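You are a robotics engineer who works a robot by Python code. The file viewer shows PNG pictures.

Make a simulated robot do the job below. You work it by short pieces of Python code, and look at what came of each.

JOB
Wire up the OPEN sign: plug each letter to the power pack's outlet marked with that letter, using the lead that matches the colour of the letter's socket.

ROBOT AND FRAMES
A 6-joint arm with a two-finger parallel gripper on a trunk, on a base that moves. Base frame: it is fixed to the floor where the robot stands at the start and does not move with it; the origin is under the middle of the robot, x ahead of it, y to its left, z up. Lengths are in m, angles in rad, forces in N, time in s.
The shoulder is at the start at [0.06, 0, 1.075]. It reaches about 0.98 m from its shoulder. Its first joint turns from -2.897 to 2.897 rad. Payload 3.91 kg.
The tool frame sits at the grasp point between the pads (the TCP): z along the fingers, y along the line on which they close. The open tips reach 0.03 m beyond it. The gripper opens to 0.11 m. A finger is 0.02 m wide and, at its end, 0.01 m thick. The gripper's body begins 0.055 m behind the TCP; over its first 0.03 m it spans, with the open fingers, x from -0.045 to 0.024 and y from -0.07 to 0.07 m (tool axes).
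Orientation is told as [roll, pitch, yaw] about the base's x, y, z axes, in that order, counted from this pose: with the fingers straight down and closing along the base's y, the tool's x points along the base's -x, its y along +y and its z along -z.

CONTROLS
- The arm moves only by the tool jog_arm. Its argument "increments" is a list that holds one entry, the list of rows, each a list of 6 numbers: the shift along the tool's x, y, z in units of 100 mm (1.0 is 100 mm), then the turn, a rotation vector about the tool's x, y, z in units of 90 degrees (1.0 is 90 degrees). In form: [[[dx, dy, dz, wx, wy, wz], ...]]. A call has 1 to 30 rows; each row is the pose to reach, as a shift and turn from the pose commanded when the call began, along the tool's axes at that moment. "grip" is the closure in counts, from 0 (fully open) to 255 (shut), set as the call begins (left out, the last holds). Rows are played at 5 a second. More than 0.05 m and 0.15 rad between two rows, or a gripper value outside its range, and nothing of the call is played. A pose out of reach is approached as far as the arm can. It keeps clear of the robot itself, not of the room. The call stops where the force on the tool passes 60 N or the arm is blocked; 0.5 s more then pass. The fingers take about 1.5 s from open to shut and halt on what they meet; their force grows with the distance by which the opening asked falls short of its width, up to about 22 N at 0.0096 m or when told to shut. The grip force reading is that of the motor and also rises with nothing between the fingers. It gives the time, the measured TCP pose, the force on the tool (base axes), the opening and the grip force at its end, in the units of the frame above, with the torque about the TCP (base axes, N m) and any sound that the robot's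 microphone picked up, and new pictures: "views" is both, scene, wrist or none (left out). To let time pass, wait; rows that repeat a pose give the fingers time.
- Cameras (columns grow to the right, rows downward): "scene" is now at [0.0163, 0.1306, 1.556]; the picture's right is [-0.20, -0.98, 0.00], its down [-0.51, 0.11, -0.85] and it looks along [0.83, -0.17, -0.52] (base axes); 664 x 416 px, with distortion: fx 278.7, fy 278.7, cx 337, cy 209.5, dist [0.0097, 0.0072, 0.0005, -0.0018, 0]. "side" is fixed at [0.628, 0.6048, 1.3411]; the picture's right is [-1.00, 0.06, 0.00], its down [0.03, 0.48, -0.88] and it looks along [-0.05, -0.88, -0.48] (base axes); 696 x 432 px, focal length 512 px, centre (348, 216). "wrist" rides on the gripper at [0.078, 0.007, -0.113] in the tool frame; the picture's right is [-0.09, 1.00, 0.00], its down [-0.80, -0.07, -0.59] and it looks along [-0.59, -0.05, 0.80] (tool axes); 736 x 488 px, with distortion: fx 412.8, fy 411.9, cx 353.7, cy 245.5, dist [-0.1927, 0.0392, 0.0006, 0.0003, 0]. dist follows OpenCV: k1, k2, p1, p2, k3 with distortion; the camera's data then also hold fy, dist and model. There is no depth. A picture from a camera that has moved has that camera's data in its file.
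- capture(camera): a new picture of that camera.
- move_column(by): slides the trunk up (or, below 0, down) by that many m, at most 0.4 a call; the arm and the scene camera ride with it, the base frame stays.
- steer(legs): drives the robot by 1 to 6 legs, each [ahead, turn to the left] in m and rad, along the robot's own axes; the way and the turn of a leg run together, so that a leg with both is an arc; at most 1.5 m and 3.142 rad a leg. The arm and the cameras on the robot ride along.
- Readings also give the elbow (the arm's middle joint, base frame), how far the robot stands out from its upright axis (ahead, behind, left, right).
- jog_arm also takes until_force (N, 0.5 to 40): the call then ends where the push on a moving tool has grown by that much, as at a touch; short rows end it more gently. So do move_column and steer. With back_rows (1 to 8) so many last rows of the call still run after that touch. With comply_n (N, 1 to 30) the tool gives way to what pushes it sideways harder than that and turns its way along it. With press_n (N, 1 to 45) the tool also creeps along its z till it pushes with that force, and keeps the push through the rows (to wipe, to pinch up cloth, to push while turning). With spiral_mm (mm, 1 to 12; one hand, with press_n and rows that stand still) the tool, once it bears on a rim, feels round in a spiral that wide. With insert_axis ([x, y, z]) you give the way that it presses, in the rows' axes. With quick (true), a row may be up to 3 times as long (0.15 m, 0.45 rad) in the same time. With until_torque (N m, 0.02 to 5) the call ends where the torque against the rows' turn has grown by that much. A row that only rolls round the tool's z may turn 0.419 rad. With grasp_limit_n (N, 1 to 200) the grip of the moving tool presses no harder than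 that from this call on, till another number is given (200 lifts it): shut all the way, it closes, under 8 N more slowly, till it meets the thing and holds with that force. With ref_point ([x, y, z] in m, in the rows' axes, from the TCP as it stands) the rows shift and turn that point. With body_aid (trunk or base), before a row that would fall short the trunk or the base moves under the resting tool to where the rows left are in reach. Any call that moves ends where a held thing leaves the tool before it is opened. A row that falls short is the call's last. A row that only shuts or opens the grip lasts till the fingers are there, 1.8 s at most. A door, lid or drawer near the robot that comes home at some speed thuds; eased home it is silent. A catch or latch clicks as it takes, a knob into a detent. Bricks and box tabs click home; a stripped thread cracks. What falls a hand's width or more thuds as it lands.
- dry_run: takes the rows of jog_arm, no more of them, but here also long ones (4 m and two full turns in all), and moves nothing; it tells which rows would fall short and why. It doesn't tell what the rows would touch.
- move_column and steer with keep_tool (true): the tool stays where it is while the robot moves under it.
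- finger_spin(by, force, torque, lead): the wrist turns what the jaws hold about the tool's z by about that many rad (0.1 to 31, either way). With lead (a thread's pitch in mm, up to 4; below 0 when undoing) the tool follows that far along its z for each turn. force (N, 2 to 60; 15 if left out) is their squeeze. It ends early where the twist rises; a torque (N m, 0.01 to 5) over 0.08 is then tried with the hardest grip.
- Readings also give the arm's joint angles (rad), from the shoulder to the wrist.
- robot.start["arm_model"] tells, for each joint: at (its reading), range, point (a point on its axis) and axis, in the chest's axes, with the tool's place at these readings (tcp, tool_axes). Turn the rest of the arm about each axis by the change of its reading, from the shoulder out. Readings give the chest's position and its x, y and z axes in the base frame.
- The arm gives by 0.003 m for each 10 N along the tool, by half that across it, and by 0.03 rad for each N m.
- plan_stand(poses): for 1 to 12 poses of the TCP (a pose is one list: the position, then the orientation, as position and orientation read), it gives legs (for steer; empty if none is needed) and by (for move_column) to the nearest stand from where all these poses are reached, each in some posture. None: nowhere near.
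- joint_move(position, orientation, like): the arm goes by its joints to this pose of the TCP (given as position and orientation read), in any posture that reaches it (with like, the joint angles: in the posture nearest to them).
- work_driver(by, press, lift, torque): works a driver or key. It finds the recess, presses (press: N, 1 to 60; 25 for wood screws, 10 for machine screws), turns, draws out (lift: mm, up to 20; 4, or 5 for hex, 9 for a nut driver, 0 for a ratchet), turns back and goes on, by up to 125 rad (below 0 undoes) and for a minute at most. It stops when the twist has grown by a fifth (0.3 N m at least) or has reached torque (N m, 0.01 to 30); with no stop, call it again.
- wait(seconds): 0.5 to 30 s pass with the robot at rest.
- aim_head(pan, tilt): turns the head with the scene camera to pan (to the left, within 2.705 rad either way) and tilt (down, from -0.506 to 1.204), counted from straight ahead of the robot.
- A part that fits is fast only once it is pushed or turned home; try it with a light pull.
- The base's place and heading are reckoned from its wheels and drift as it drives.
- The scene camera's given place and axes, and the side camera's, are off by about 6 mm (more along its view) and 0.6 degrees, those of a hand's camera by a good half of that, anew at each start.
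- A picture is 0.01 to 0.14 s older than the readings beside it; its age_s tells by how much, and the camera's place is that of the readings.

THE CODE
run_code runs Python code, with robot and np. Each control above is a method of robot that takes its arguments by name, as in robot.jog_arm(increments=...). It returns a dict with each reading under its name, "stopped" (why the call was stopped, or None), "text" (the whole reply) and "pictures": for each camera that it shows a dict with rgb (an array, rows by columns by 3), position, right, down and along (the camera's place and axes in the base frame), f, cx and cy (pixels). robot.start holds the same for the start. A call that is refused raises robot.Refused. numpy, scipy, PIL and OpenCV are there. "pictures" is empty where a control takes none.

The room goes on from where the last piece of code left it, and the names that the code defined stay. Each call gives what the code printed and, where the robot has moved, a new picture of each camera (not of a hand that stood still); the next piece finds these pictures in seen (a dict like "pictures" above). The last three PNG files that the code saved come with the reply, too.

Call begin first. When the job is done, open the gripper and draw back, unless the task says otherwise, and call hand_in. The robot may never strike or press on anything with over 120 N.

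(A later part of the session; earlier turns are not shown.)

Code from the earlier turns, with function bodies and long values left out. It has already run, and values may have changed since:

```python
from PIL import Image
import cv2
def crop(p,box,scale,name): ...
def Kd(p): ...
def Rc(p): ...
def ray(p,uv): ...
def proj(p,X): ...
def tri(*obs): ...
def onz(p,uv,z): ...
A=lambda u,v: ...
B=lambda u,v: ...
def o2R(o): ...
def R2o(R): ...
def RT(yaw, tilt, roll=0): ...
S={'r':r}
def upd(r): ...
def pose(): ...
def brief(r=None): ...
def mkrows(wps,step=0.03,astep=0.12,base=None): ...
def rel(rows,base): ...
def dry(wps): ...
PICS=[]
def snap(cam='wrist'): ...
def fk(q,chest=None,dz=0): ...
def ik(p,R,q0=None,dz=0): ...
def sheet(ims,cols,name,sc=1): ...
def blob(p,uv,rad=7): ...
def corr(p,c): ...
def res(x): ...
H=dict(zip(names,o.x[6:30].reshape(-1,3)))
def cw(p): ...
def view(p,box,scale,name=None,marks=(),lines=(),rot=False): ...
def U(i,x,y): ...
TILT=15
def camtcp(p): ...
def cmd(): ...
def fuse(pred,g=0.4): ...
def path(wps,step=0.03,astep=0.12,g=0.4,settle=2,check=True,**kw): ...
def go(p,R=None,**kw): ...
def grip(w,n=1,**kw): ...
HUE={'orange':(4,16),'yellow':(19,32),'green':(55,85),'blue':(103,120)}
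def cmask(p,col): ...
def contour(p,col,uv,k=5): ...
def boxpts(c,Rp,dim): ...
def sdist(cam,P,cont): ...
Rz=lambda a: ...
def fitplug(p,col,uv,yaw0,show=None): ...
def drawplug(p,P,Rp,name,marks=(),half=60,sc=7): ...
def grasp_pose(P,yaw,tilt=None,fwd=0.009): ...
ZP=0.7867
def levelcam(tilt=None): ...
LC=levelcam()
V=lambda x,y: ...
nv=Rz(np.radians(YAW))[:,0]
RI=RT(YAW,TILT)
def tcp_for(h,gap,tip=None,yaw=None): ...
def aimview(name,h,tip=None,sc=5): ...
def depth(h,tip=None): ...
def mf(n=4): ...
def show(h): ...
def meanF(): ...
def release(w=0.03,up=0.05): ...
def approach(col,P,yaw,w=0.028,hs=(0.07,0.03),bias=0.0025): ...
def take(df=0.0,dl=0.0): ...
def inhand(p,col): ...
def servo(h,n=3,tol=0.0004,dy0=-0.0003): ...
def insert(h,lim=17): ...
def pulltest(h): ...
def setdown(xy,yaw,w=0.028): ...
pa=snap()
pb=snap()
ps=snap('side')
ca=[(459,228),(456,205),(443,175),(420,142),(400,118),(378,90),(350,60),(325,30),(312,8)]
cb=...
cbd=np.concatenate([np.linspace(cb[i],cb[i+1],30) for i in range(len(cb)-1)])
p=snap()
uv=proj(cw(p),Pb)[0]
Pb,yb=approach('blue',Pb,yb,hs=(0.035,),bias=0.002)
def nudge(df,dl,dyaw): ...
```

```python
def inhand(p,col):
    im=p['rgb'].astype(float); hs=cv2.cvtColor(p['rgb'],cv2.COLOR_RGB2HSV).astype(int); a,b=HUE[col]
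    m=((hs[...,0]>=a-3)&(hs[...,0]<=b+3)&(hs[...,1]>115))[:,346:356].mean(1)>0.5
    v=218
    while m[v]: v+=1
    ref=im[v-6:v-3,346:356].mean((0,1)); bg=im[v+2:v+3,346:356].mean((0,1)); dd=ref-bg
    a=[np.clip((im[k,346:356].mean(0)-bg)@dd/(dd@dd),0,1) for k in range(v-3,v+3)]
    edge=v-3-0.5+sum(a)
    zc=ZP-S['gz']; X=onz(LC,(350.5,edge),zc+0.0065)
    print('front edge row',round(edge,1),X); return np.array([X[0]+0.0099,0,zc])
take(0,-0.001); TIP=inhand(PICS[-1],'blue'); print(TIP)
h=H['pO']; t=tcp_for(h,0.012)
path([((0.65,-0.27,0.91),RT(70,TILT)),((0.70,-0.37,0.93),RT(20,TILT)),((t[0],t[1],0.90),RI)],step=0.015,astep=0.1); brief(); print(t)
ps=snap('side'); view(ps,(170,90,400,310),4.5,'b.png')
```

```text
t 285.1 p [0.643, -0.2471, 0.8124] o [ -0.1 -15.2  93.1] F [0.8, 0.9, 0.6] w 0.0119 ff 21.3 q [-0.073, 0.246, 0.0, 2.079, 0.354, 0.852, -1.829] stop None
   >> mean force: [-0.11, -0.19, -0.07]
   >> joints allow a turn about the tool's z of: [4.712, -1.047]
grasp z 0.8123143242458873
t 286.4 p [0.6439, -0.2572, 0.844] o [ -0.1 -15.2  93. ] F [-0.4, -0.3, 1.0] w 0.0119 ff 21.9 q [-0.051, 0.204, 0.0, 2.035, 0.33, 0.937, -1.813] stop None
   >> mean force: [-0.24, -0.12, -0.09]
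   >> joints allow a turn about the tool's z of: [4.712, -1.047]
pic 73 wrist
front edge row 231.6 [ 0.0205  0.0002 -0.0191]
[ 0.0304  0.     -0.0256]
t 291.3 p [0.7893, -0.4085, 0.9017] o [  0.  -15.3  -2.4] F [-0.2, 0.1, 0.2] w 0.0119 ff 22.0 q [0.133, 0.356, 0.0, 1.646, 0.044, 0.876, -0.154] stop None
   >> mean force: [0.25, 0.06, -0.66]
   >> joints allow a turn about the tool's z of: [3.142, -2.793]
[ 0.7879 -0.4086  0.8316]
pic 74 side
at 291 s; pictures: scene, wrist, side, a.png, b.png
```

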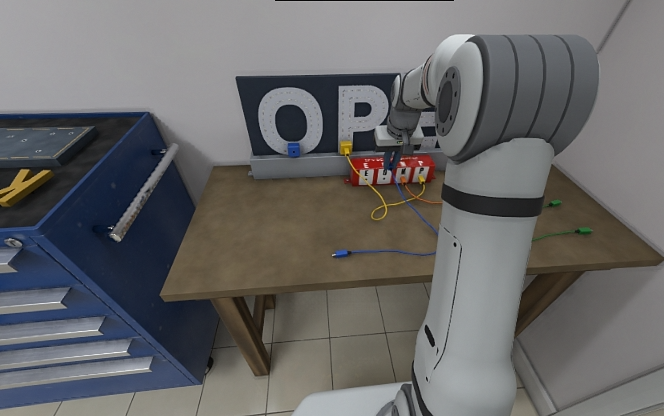

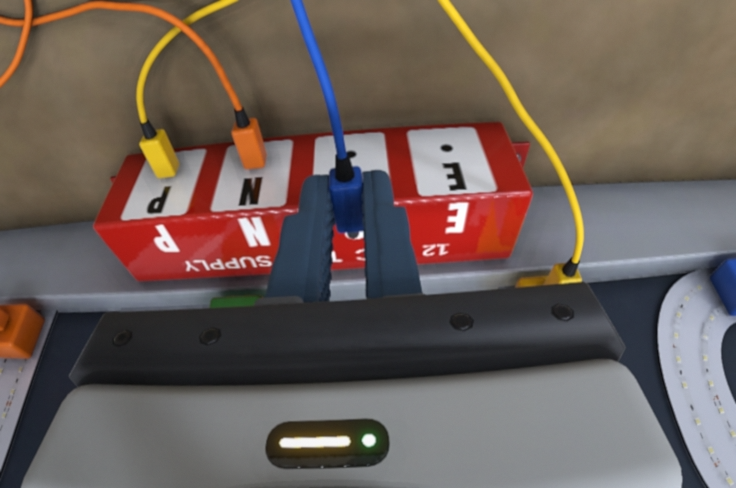

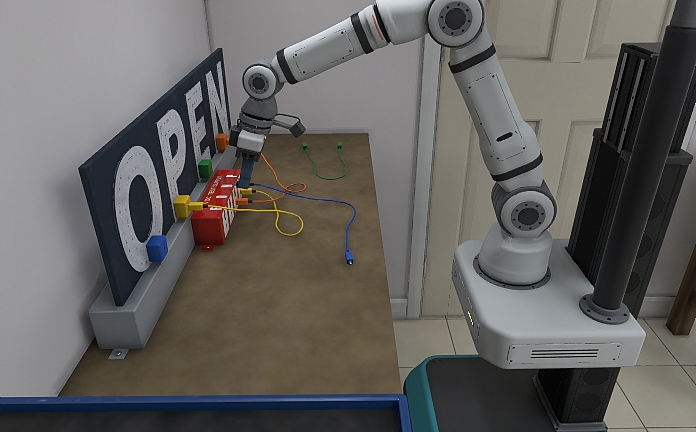

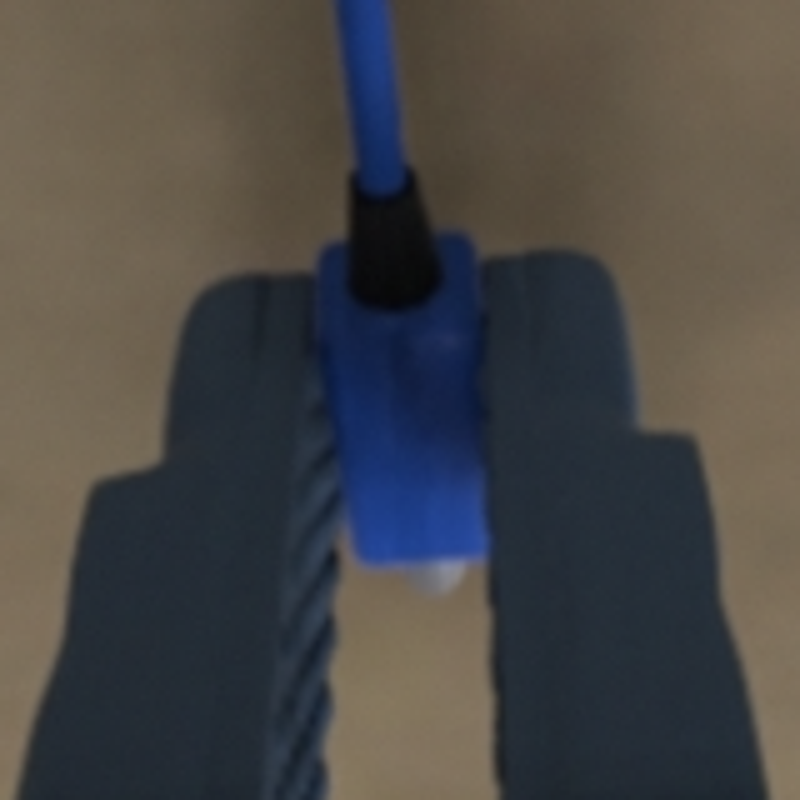

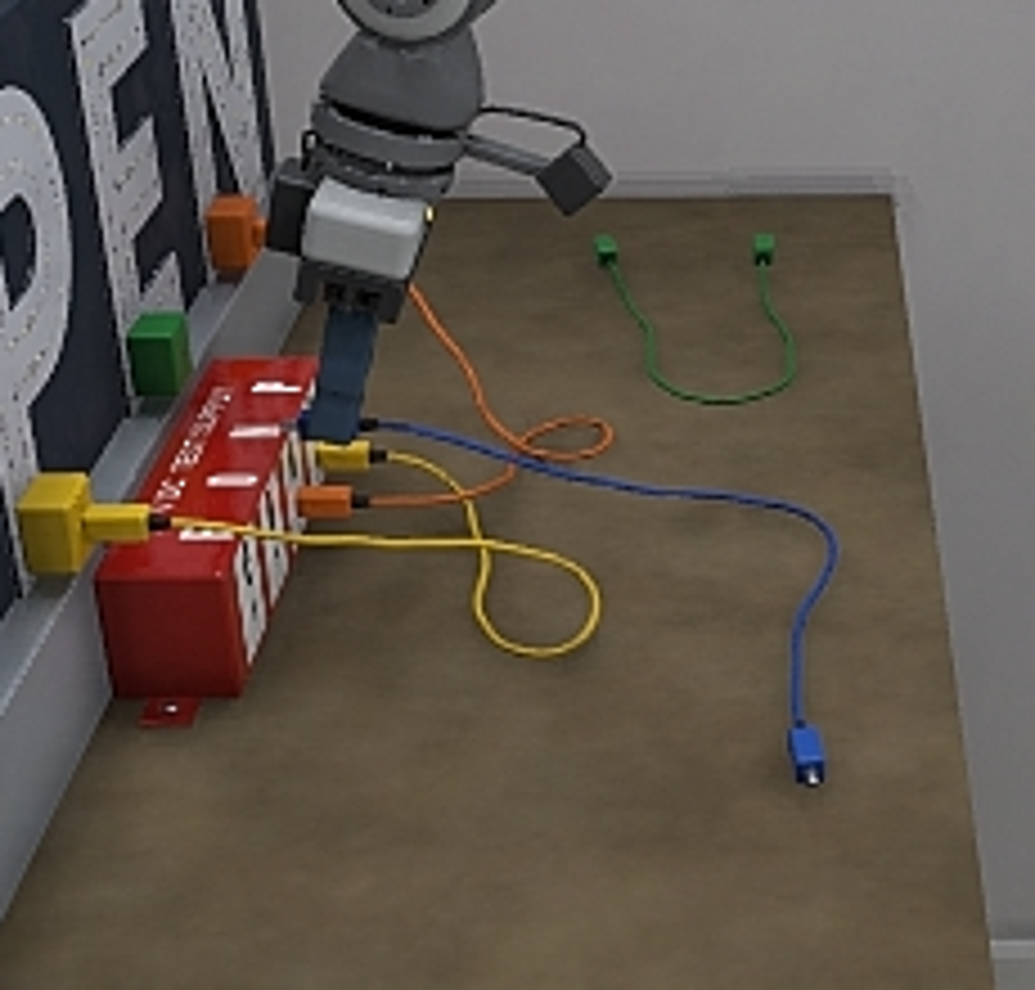

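```python
TIP[0]=0.031; t=tcp_for(h,0.012)
go(t,RI,step=0.01); brief()
servo(h,n=4,tol=0.00035,dy0=-0.0003); ok=insert(h)
if ok: pulltest(h)
ps=snap('side'); view(ps,(180,140,300,260),8,'b.png')
```

```text
t 293.2 p [0.7881, -0.4086, 0.8293] o [  0.  -14.8  -2.8] F [0.2, -0.5, 0.1] w 0.0119 ff 22.4 q [0.131, 0.428, 0.0, 1.742, 0.047, 0.717, -0.152] stop None
   >> mean force: [-0.34, -0.09, 0.32]
   >> joints allow a turn about the tool's z of: [3.142, -2.793]
pic 75 wrist
gap 11.4 uv [352.1 251.7] err y,z [-1.24  0.44]
pic 76 wrist
gap 12.3 uv [355.7 251.3] err y,z [ 0.43 -0.33]
pic 77 wrist
gap 12.3 uv [355.7 251.2] err y,z [ 0.45 -0.33]
pic 78 wrist
gap 11.2 uv [350.9 252.5] err y,z [-1.79  1.07]
depth [-0.8 -1.7  0.4] F [0.7, 0.2, 0.7] T [0.02, -0.01, 0.01] w 0.0119 ['mean force: [0.32, 0.39, -0.06]']
depth [-0.5 -1.1  0.6] F [-0.9, 3.9, 0.1] T [0.07, 0.0, 0.1] w 0.0119 ['mean force: [-0.45, 2.18, 0.61]']
depth [ 0.9 -0.8  0.8] F [-2.0, 3.1, 0.2] T [0.07, 0.01, 0.11] w 0.0119 ['mean force: [-2.62, 3.15, 0.69]']
depth [ 2.1 -0.4 -0.1] F [-3.6, 3.5, 2.1] T [0.09, 0.01, 0.1] w 0.0119 ['mean force: [-3.68, 3.39, 2.29]']
depth [ 2.2 -0.3 -0. ] F [-5.5, 2.3, 2.0] T [0.03, 0.05, 0.03] w 0.0119 ['mean force: [-5.28, 1.26, 2.4]']
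depth [ 3.4 -1.9  0.2] F [-7.1, 1.2, -0.9] T [0.02, 0.21, 0.07] w 0.0119 ['mean force: [-6.72, 1.21, -1.0]']
depth [ 4.2 -1.5  1.5] F [-7.9, 1.6, 0.8] T [0.05, 0.19, 0.05] w 0.0119 ['mean force: [-8.93, 1.29, 1.11]']
depth [ 4.9 -1.6  0.9] F [-11.8, 1.7, 1.0] T [0.05, 0.22, 0.05] w 0.0119 ['mean force: [-11.62, 1.88, 1.91]']
depth [ 6.4 -0.2  0.2] F [-8.8, -0.4, -0.4] T [-0.01, 0.28, -0.01] w 0.0119 ['mean force: [-9.01, -0.57, -0.22]']
depth [ 7.8 -0.   0.6] F [-8.6, 1.8, 0.0] T [0.04, 0.22, 0.0] w 0.0119 ['mean force: [-8.98, 1.51, -0.01]', 'heard: snap']
depth [ 7.9 -0.1  0.5] F [-11.9, 1.3, -1.0] T [0.06, 0.29, 0.01] w 0.0119 ['mean force: [-12.39, 2.13, -0.09]']
depth [ 7.9 -0.   0.6] F [-15.2, 2.1, 0.1] T [0.03, 0.36, 0.02] w 0.0119 ['mean force: [-15.41, 2.5, -0.66]']
snapped True
depth [ 8.  -0.   0.5] F [-6.6, 3.2, 1.3] T [0.07, 0.14, 0.07] w 0.0119 ['mean force: [-7.4, 3.75, 1.04]']
depth [ 7.9 -0.   0.6] F [-2.8, 3.4, 0.7] T [0.04, 0.07, 0.1] w 0.0119 ['mean force: [-3.0, 2.88, 0.93]']
depth [ 8.  -0.   0.6] F [2.4, 0.5, 0.4] T [0.01, -0.08, 0.02] w 0.0119 ['mean force: [2.33, -0.19, 0.73]']
pic 79 side
at 316 s; pictures: scene, wrist, side, a.png, b.png
```

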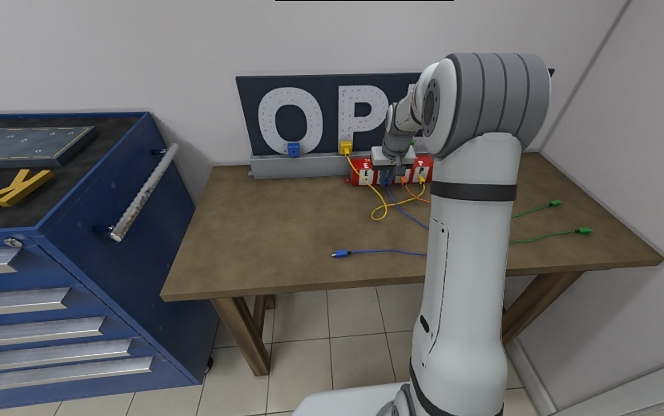

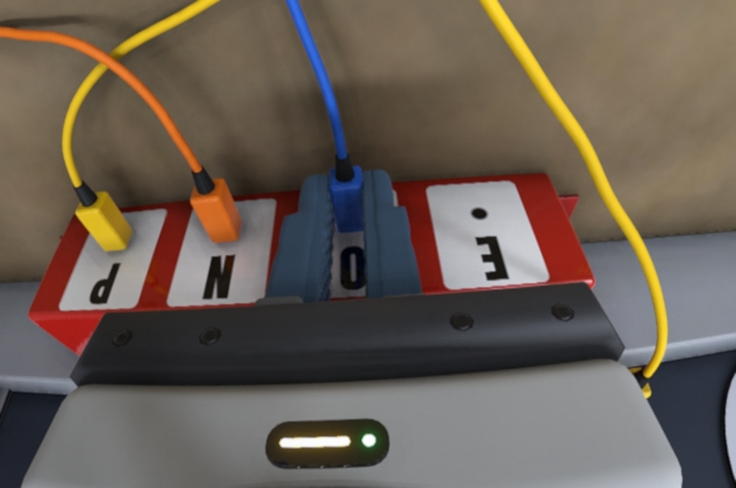

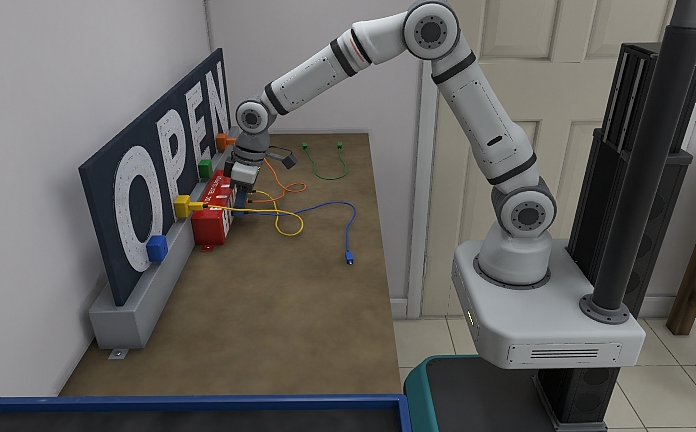

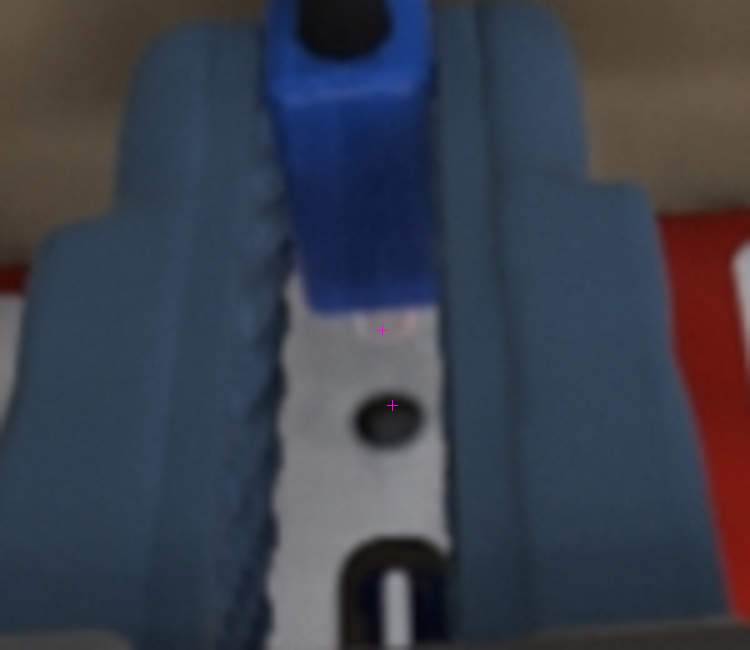

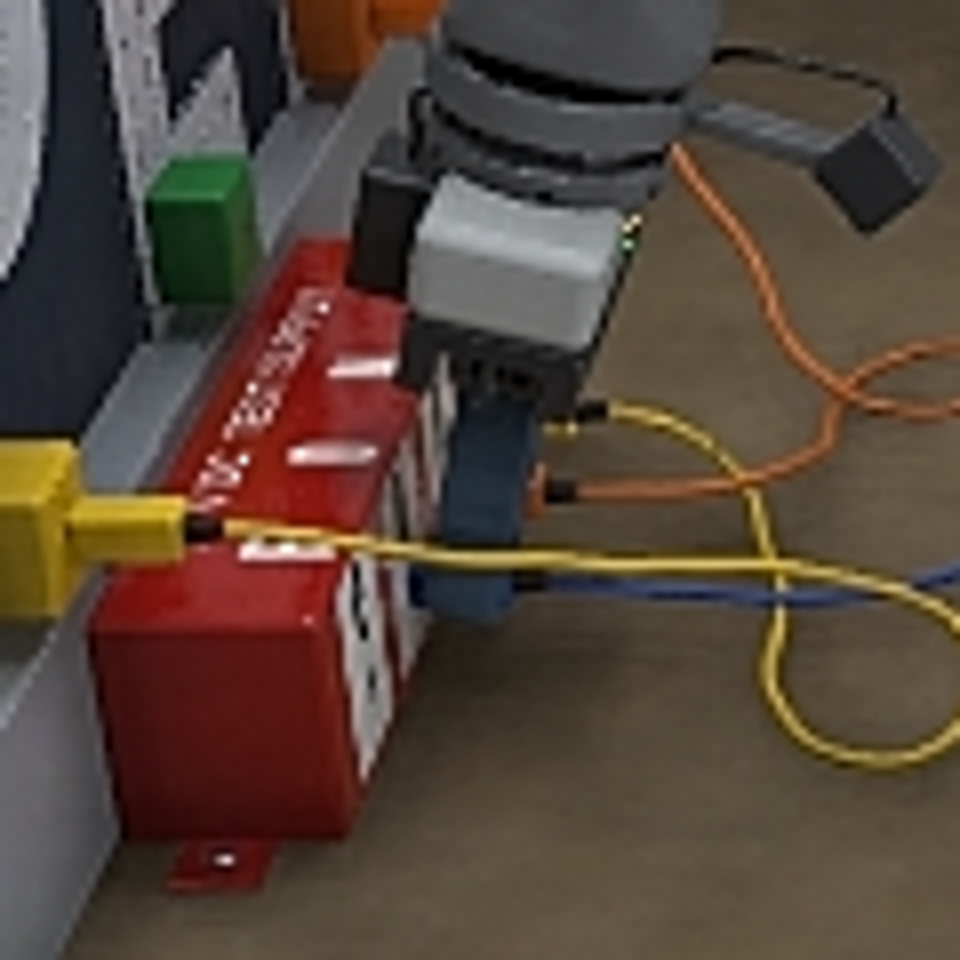

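```python
release()
def cmask(p,col):
    h=cv2.cvtColor(p['rgb'],cv2.COLOR_RGB2HSV); a,b=HUE[col]
    if col=='blue':
        m=((h[...,0]>=108)&(h[...,0]<=122)&(h[...,1]>135)&(h[...,2]>45)); return m.astype(np.uint8)
    return ((h[...,0]>=a)&(h[...,0]<=b)&(h[...,1]>(150 if col!='green' else 110))&(h[...,2]>50)).astype(np.uint8)
Pb,yb=fitplug(PICS[72],'blue',(502,195),88)
path([((0.72,-0.40,0.93),RI),((0.62,-0.28,0.92),RT(60,TILT))])
Pb,yb=approach('blue',Pb,yb,hs=(0.07,0.035),bias=0.002)
```

```text
before release [ 3.01 -0.25 -1.31]
width 0.0299 [-0.29  0.   -0.07]
[]
blue [ 0.5788 -0.2414  0.7867] 101.9 rms 3.3
pic 80 wrist
blue [ 0.5793 -0.2386  0.7867] 94.2 rms 1.84
pic 81 wrist
blue [ 0.5795 -0.2388  0.7867] 93.5 rms 2.17
t 327.4 p [0.58, -0.2488, 0.8123] o [  0.2 -14.9  93.6] F [-0.1, -0.4, -0.1] w 0.0279 ff 0.1 q [-0.079, 0.115, 0.0, 2.255, 0.363, 0.815, -1.85] stop None
   >> mean force: [-0.19, -0.16, -0.51]
   >> joints allow a turn about the tool's z of: [4.712, -1.047]
pic 82 wrist
at 327 s; pictures: scene, wrist, side, a.png, b.png
```

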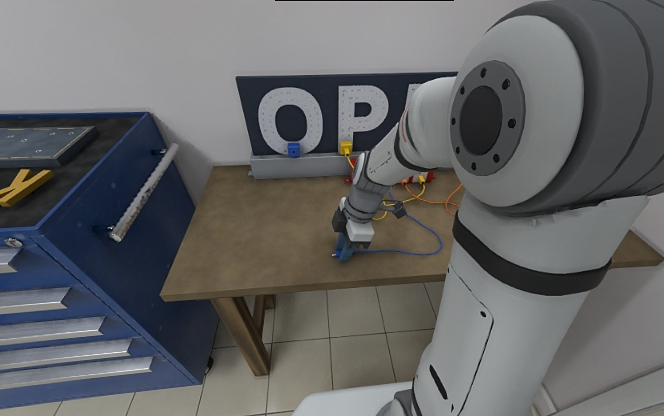

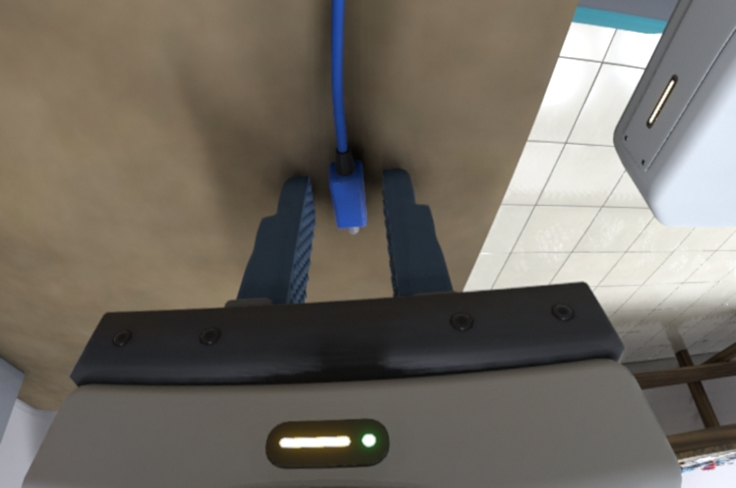

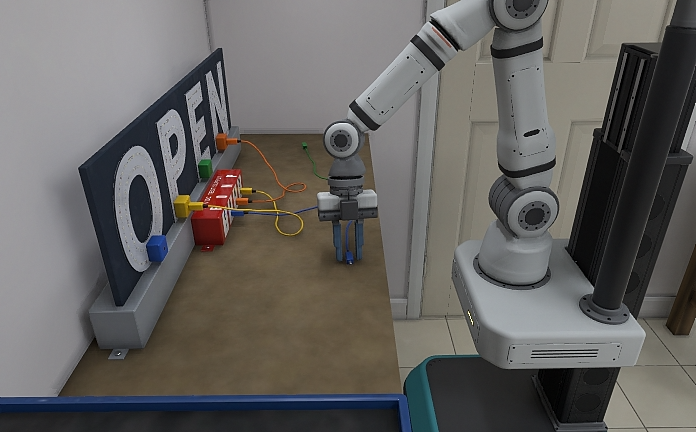

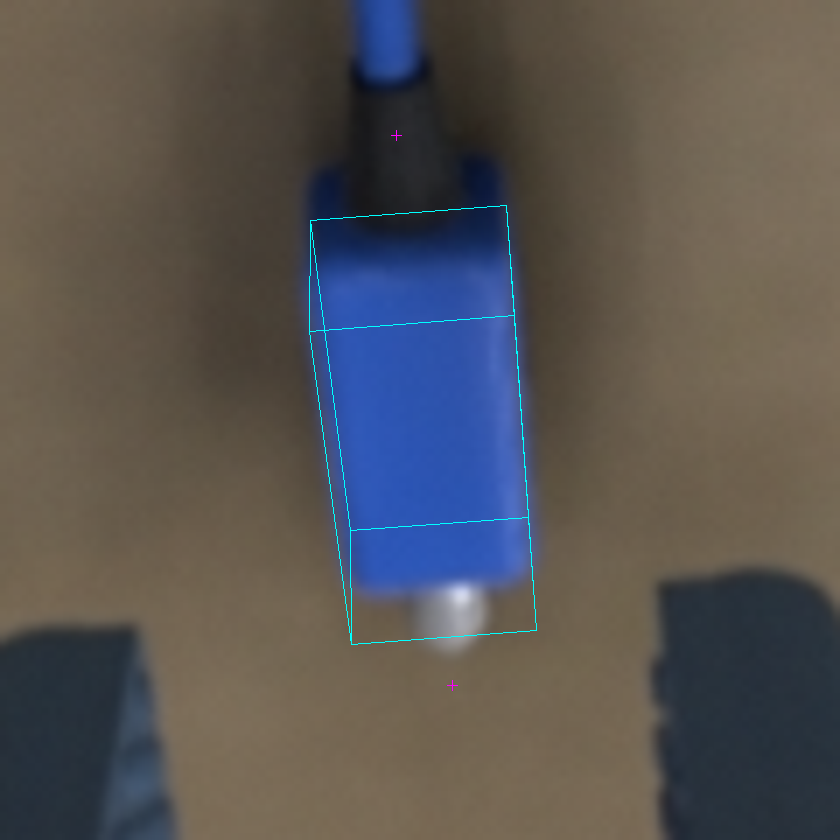

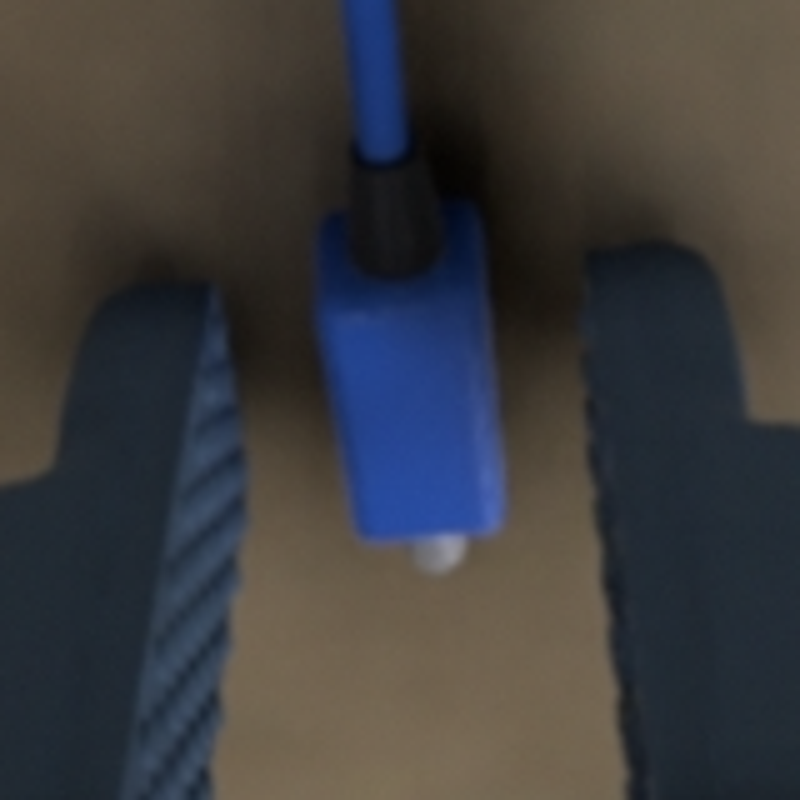

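```python
take(-0.0038,0.0003); TIP=inhand(PICS[-1],'blue'); TIP[0]+=0.0005; print(TIP); Image.open('a.png').save('c.png')
h=H['O']; t=tcp_for(h,0.012)
path([((0.62,-0.22,0.92),RT(70,TILT)),((0.70,-0.17,0.95),RT(30,TILT)),((0.79,-0.145,0.93),RI),(t-nv*0.02,RI),(t,RI)],step=0.015,astep=0.1); brief(); print(t)
p=aimview('a.png',h)
ps=snap('side'); view(ps,(130,100,380,340),4,'b.png')
```

```text
t 329.8 p [0.5797, -0.2527, 0.8132] o [  0.2 -14.8  93.7] F [-0.3, 0.2, -0.1] w 0.0122 ff 22.7 q [-0.068, 0.113, 0.0, 2.255, 0.36, 0.819, -1.859] stop None
   >> mean force: [-0.08, 0.05, 0.47]
   >> joints allow a turn about the tool's z of: [4.887, -1.047]
grasp z 0.8129798737431455
t 331.2 p [0.5817, -0.2619, 0.8423] o [  0.1 -15.   93.7] F [-0.1, 0.0, 0.7] w 0.0122 ff 22.4 q [-0.045, 0.065, 0.0, 2.218, 0.333, 0.904, -1.843] stop None
   >> mean force: [-0.18, -0.23, -0.06]
   >> joints allow a turn about the tool's z of: [4.712, -1.047]
pic 83 wrist
front edge row 231.4 [ 0.0211  0.0001 -0.0198]
[ 0.0315  0.     -0.0263]
t 337.0 p [0.8524, -0.1477, 0.9082] o [  0.1 -15.4  -3. ] F [0.6, -0.1, 0.2] w 0.0122 ff 21.9 q [-0.328, 0.553, 0.0, 1.314, -0.103, 1.023, 0.384] stop None
   >> mean force: [0.34, -0.35, 0.27]
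   >> joints allow a turn about the tool's z of: [2.618, -3.316]
[ 0.8527 -0.1451  0.9062]
pic 84 wrist
hole pred [358.6567 247.6902] seen [357.8 248.8] axis [array([351.9943, 235.1053]), array([354.1838, 251.0652])]
pic 85 side
at 337 s; pictures: scene, wrist, side, c.png, a.png, b.png
```

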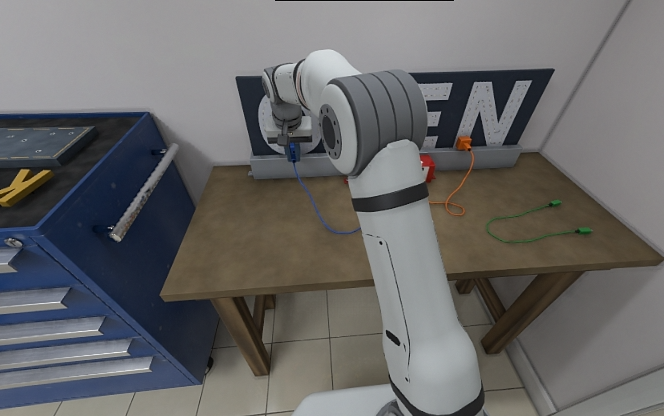

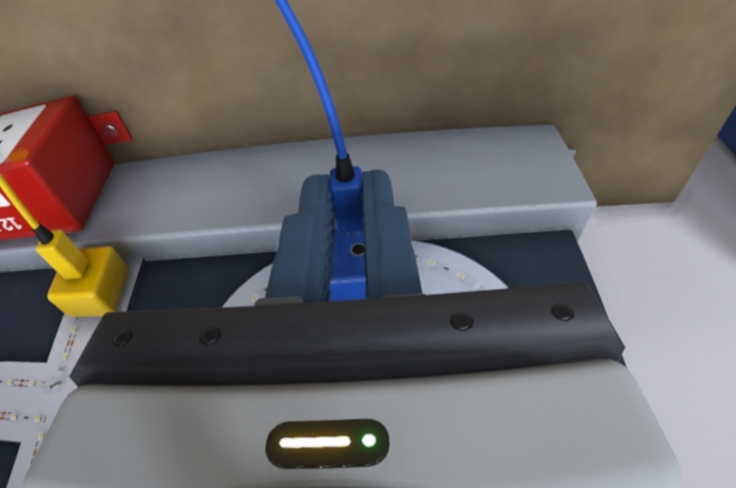

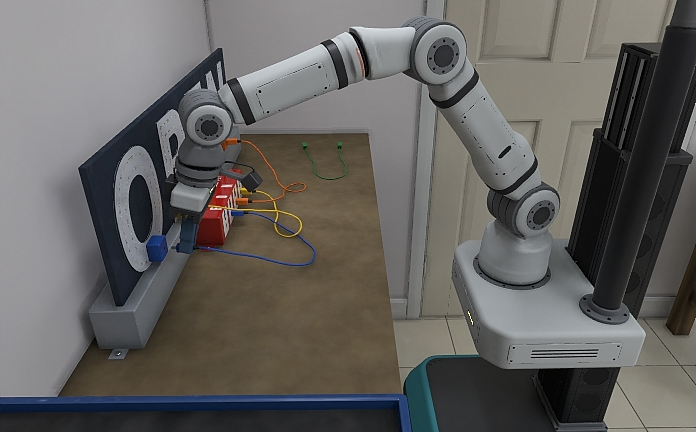

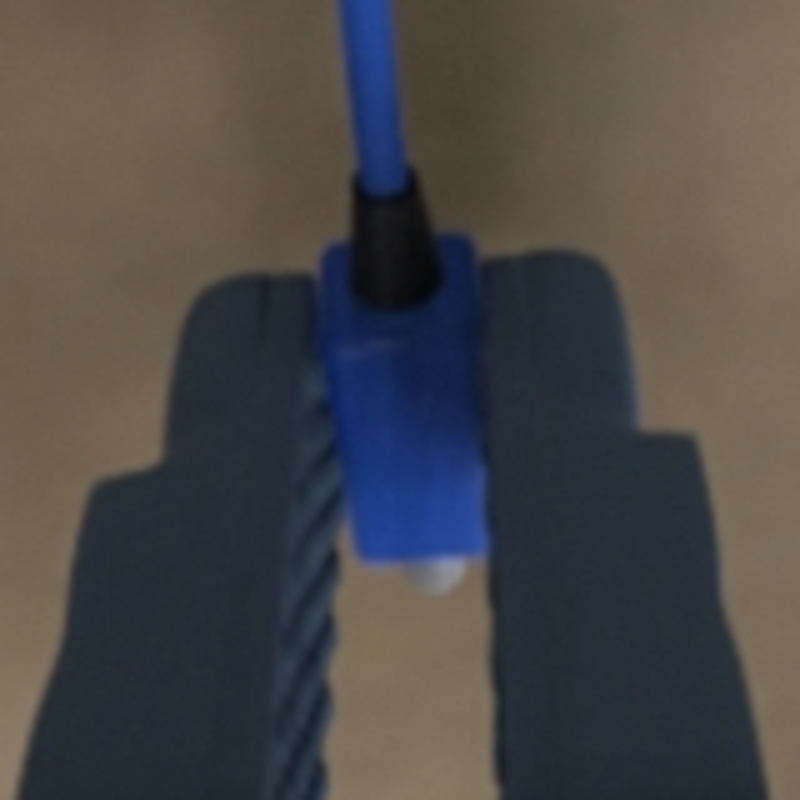

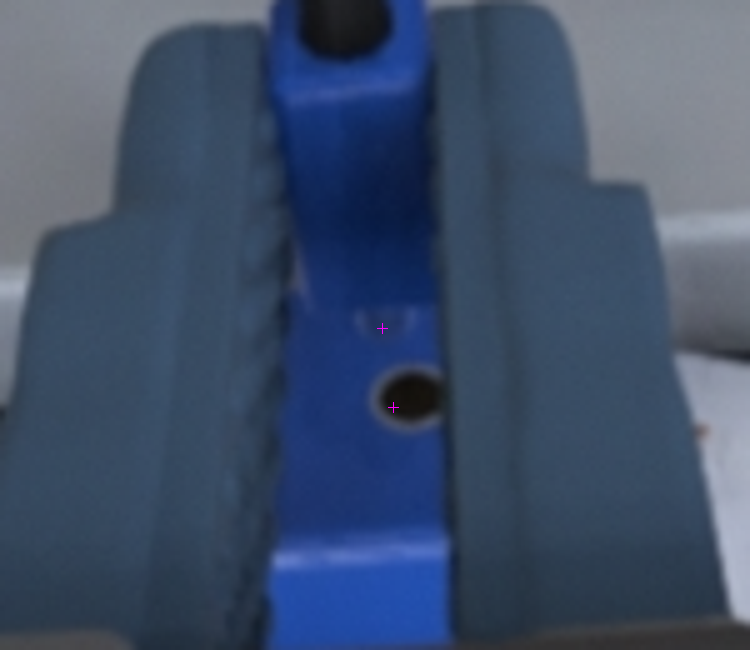

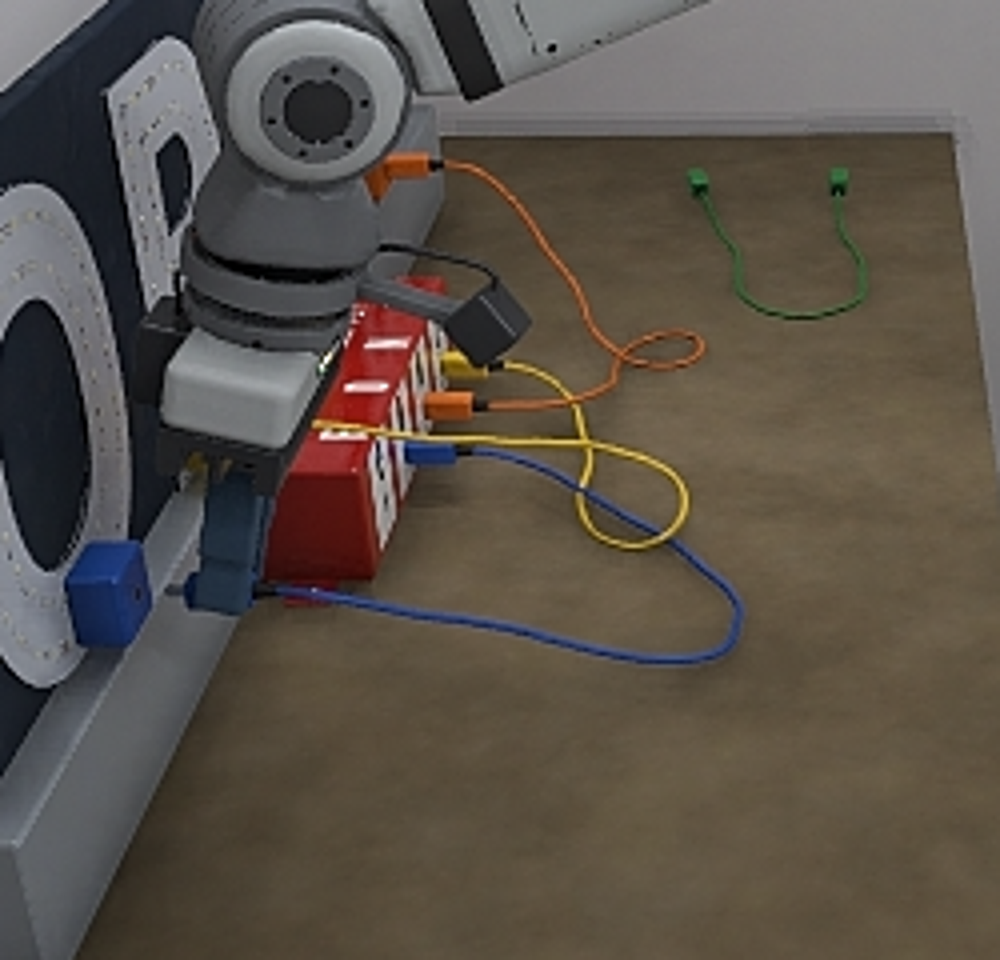

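```python
servo(h,n=3,tol=0.0006,dy0=-0.0002); ok=insert(h)
if ok: pulltest(h)
ps=snap('side'); view(ps,(130,190,250,310),8,'b.png')
```

```text
pic 86 wrist
gap 12.0 uv [357.9 248.7] err y,z [ 1.59 -1.24]
pic 87 wrist
gap 11.2 uv [354.2 250.6] err y,z [-0.11  0.34]
depth [-4.9 -0.7  0.2] F [0.1, 0.0, 0.3] T [0.01, 0.05, -0.02] w 0.0122 ['mean force: [-0.13, -0.12, -0.62]']
depth [-2.2  1.   0.3] F [0.0, 0.3, -0.8] T [0.01, -0.01, -0.01] w 0.0122 ['mean force: [0.21, -0.23, -0.34]']
depth [-1.8 -0.1  0. ] F [-0.2, -0.9, 2.5] T [0.0, -0.03, 0.0] w 0.0122 ['mean force: [-0.56, -0.06, 1.81]']
depth [-0.1 -0.6 -0. ] F [-2.3, -0.7, 3.2] T [0.04, -0.07, -0.01] w 0.0122 ['mean force: [-2.8, 0.02, 3.38]']
depth [ 1.1 -0.5  1.2] F [-4.8, -0.6, 4.7] T [0.03, -0.02, 0.02] w 0.0122 ['mean force: [-3.91, 0.85, 3.69]']
depth [ 1.5 -0.4  1.4] F [-5.8, 0.9, 2.4] T [0.04, 0.01, -0.04] w 0.0122 ['mean force: [-5.53, 0.26, 2.86]']
depth [3.1 0.3 0.5] F [-7.4, -1.7, 1.8] T [-0.06, 0.15, -0.07] w 0.0122 ['mean force: [-7.68, -1.34, 2.24]']
depth [ 3.  -0.1  0.8] F [-9.0, 0.4, 3.8] T [0.01, 0.18, 0.0] w 0.0122 ['mean force: [-9.14, 0.74, 2.74]']
depth [ 4.5 -0.2 -0.1] F [-11.3, 1.4, 2.2] T [0.0, 0.23, 0.02] w 0.0122 ['mean force: [-11.58, 1.35, 2.43]']
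depth [6.6 1.1 0.6] F [-9.6, 1.7, 0.4] T [0.05, 0.23, 0.0] w 0.0122 ['mean force: [-8.79, 1.82, 0.97]', 'heard: snap']
depth [ 8.2 -0.4  1.9] F [-10.1, 1.5, 1.4] T [0.05, 0.24, 0.03] w 0.0122 ['mean force: [-9.63, 1.41, 1.14]']
depth [ 8.3 -0.4  1.9] F [-13.2, 0.7, 1.3] T [0.0, 0.36, -0.01] w 0.0122 ['mean force: [-13.67, 0.93, 1.39]']
snapped True
depth [ 8.2 -0.4  1.9] F [-4.7, 1.6, 1.5] T [0.02, 0.19, 0.07] w 0.0122 ['mean force: [-4.88, 1.03, 1.07]']
depth [ 8.2 -0.3  2. ] F [2.5, 0.7, 0.1] T [0.01, -0.04, 0.02] w 0.0122 ['mean force: [2.3, -0.04, 0.65]']
pic 88 side
at 354 s; pictures: scene, wrist, side, a.png, b.png
```

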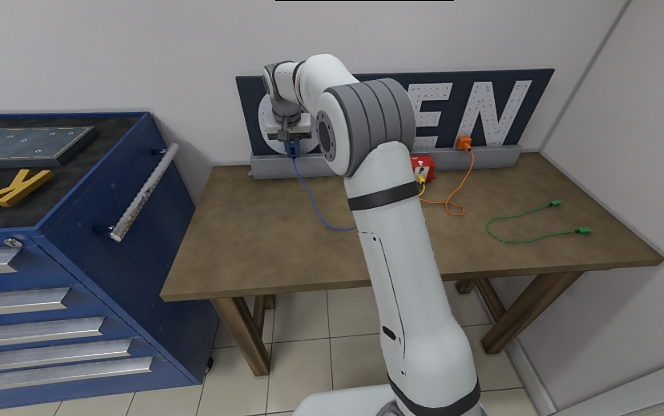

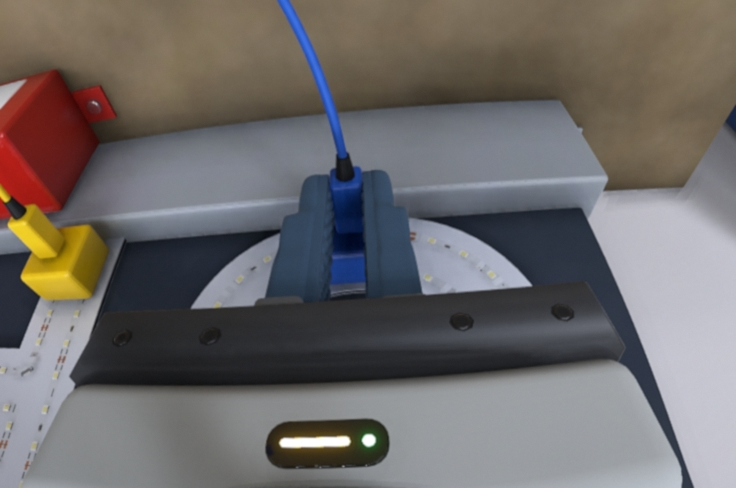

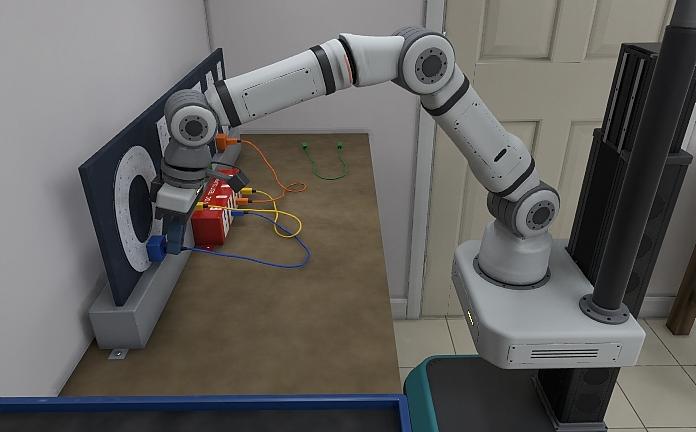

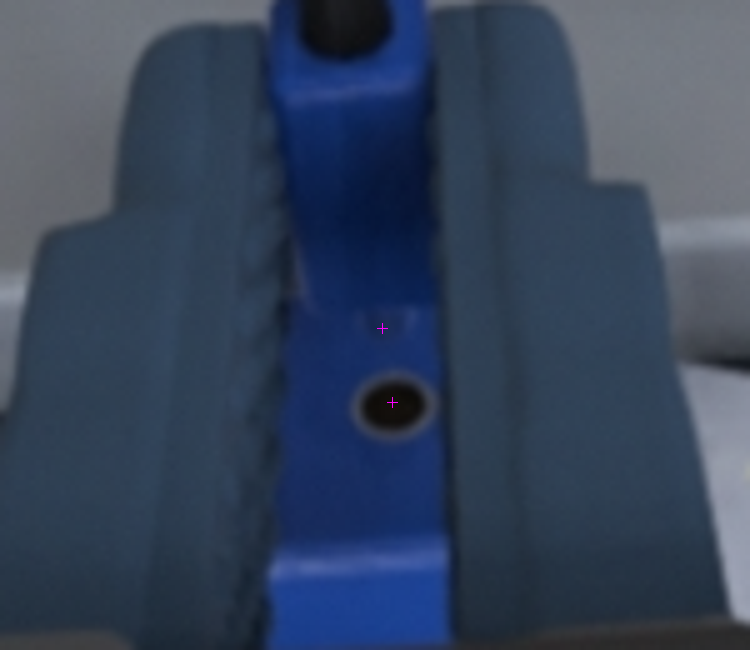

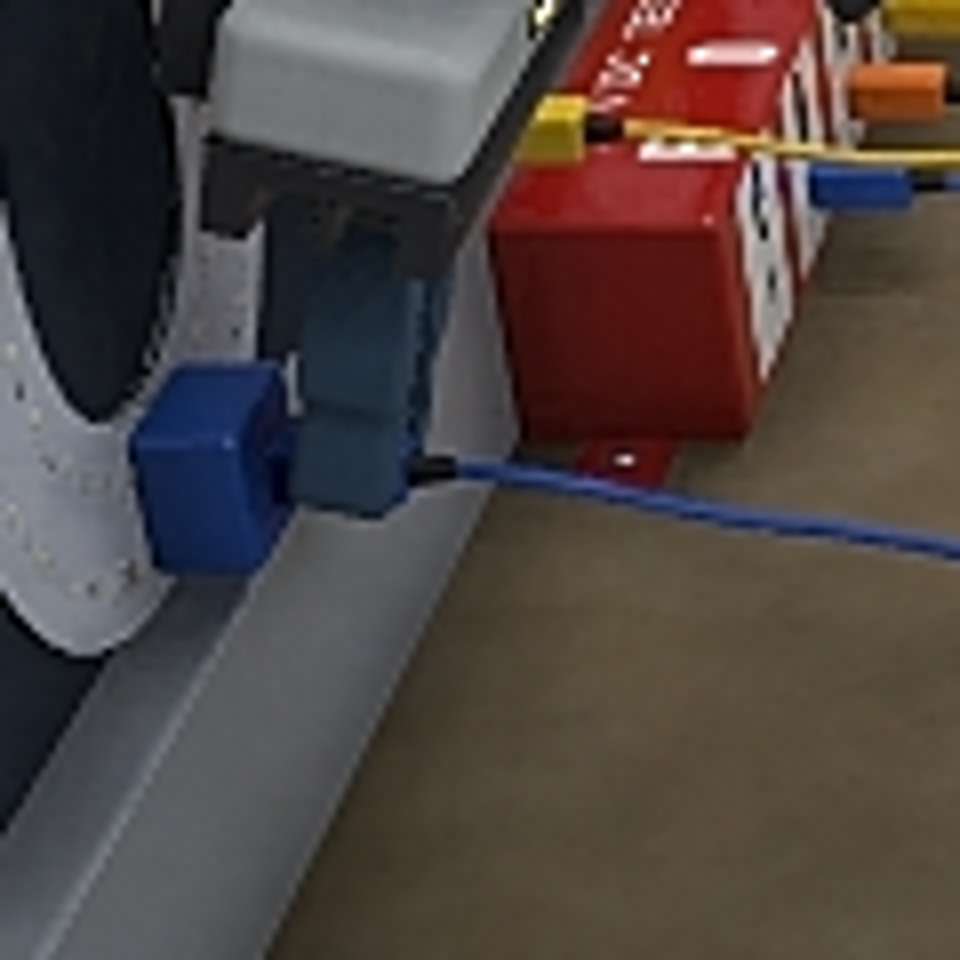

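```python
release()
path([((0.76,-0.20,0.98),RI),((0.68,-0.55,0.98),RT(-30,TILT)),((0.67,-0.80,0.92),RT(-75,TILT))])
Pg1,yg1=approach('green',np.array([0.6765,-0.874,ZP]),-80,hs=(0.07,0.035),bias=0.003)
```

```text
before release [-0.25 -0.14 -1.18]
width 0.0303 [-0.25  0.22  0.26]
[]
pic 89 wrist
green [ 0.6781 -0.876   0.7867] -80.3 rms 1.68
pic 90 wrist
green [ 0.6789 -0.8765  0.7867] -81.5 rms 2.29
t 368.0 p [0.6787, -0.8661, 0.814] o [  0.1 -15.2 -81.7] F [0.3, -0.1, -0.5] w 0.0279 ff 0.0 q [0.792, 0.798, 0.0, 1.14, -0.175, 0.988, 0.674] stop None
   >> mean force: [0.14, 0.08, -0.19]
   >> joints allow a turn about the tool's z of: [2.269, -3.665]
pic 91 wrist
at 368 s; pictures: scene, wrist, side, a.png, b.png
```

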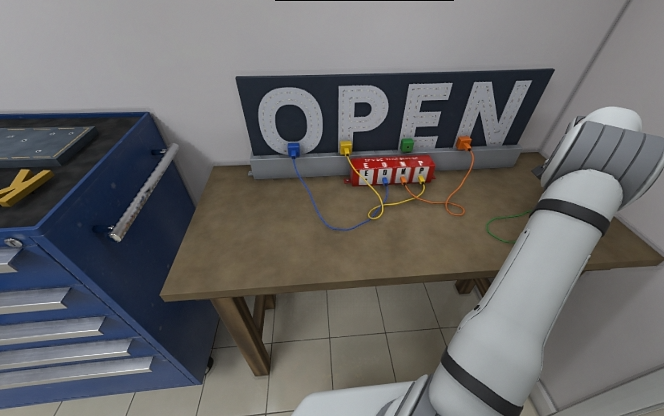

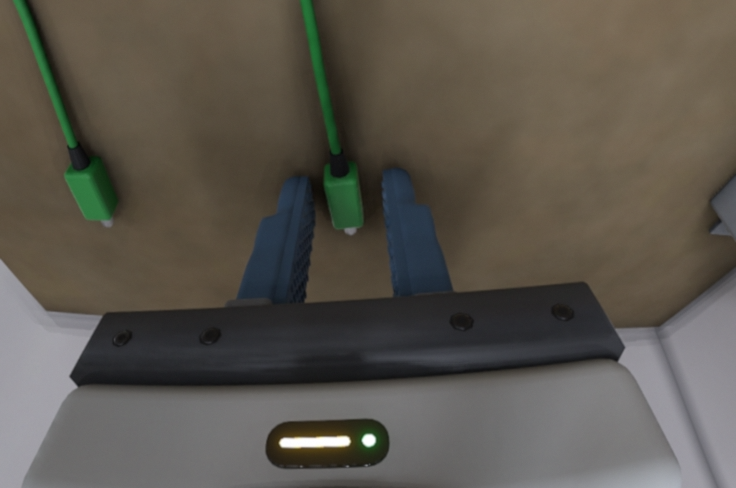

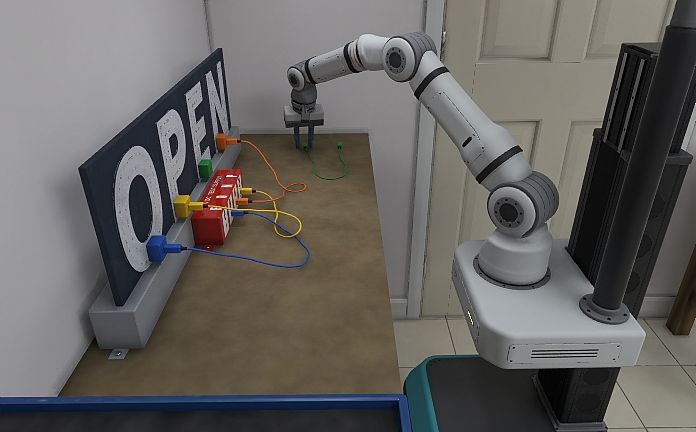

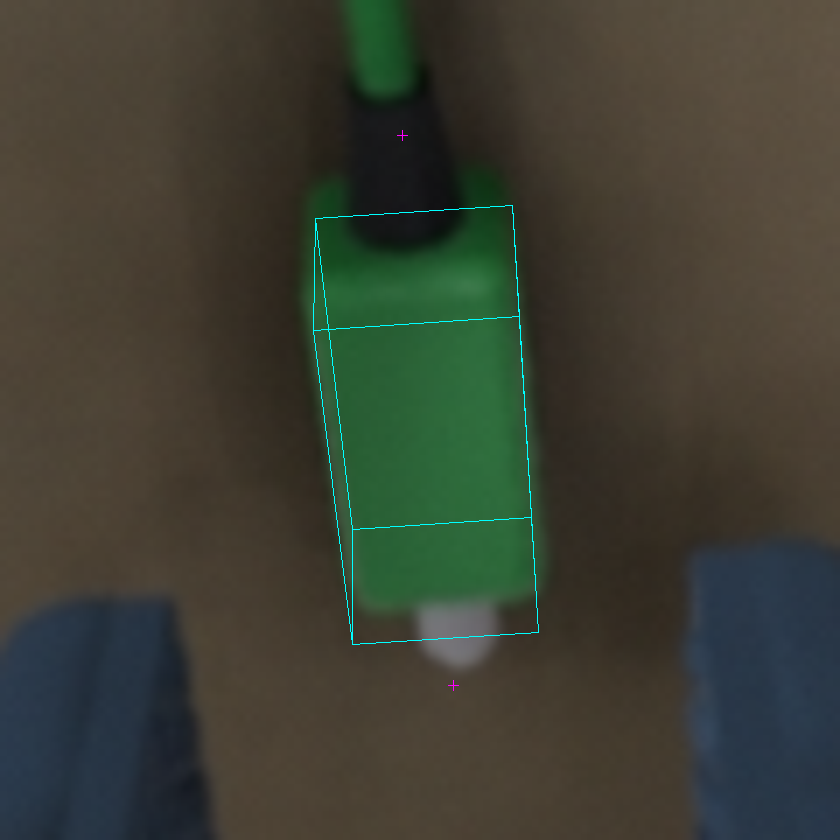

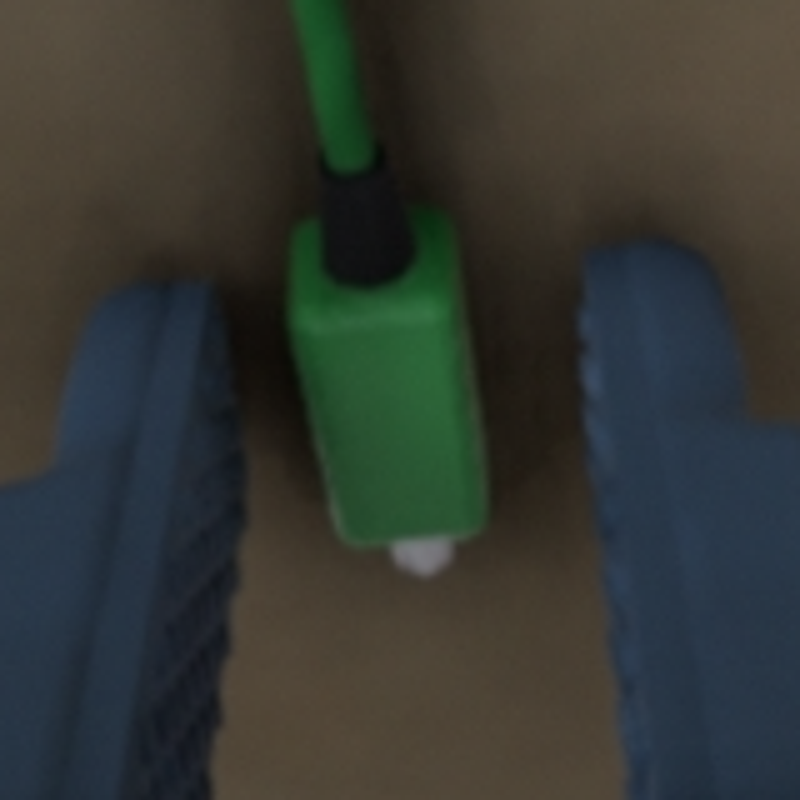

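```python
go(cmd()[0]+[0,0,-0.001],Rz(np.radians(2))@cmd()[1])
take(-0.0022,-0.0015); TIP=inhand(PICS[-1],'green'); TIP[0]+=0.0007; print(TIP)
h=H['pE']; t=tcp_for(h,0.010)
path([((0.68,-0.80,0.90),RT(-60,TILT)),((0.68,-0.62,0.98),RT(-20,TILT)),((0.72,-0.44,0.97),RI),((t[0],t[1]-0.02,0.915),RI)],step=0.015,astep=0.1); brief(); print(t)
ps=snap('side'); view(ps,(170,90,400,310),4.5,'b.png')
```

```text
t 371.3 p [0.6746, -0.8624, 0.8124] o [  0.1 -15.2 -79.6] F [0.3, 0.5, 0.2] w 0.0119 ff 22.0 q [0.794, 0.787, 0.0, 1.162, -0.168, 0.969, 0.637] stop None
   >> mean force: [0.39, 0.06, 0.01]
   >> joints allow a turn about the tool's z of: [2.269, -3.665]
grasp z 0.8124063242458872
t 372.6 p [0.6761, -0.8563, 0.8421] o [  0.1 -15.2 -79.6] F [-0.5, -0.2, -0.7] w 0.0119 ff 22.1 q [0.787, 0.747, 0.0, 1.154, -0.164, 1.019, 0.635] stop None
   >> mean force: [-0.09, -0.3, -0.01]
   >> joints allow a turn about the tool's z of: [2.269, -3.491]
pic 92 wrist
front edge row 233.0 [ 0.0215  0.0001 -0.0192]
[ 0.0321  0.     -0.0257]
t 381.9 p [0.7922, -0.3745, 0.9146] o [  0.1 -14.8  -3. ] F [0.0, 0.5, 0.4] w 0.0119 ff 21.6 q [0.066, 0.342, 0.0, 1.625, 0.019, 0.915, -0.063] stop None
   >> mean force: [0.34, 0.36, -0.42]
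   >> joints allow a turn about the tool's z of: [2.967, -2.967]
[ 0.791  -0.3526  0.8317]
pic 93 side
at 382 s; pictures: scene, wrist, side, a.png, b.png
```

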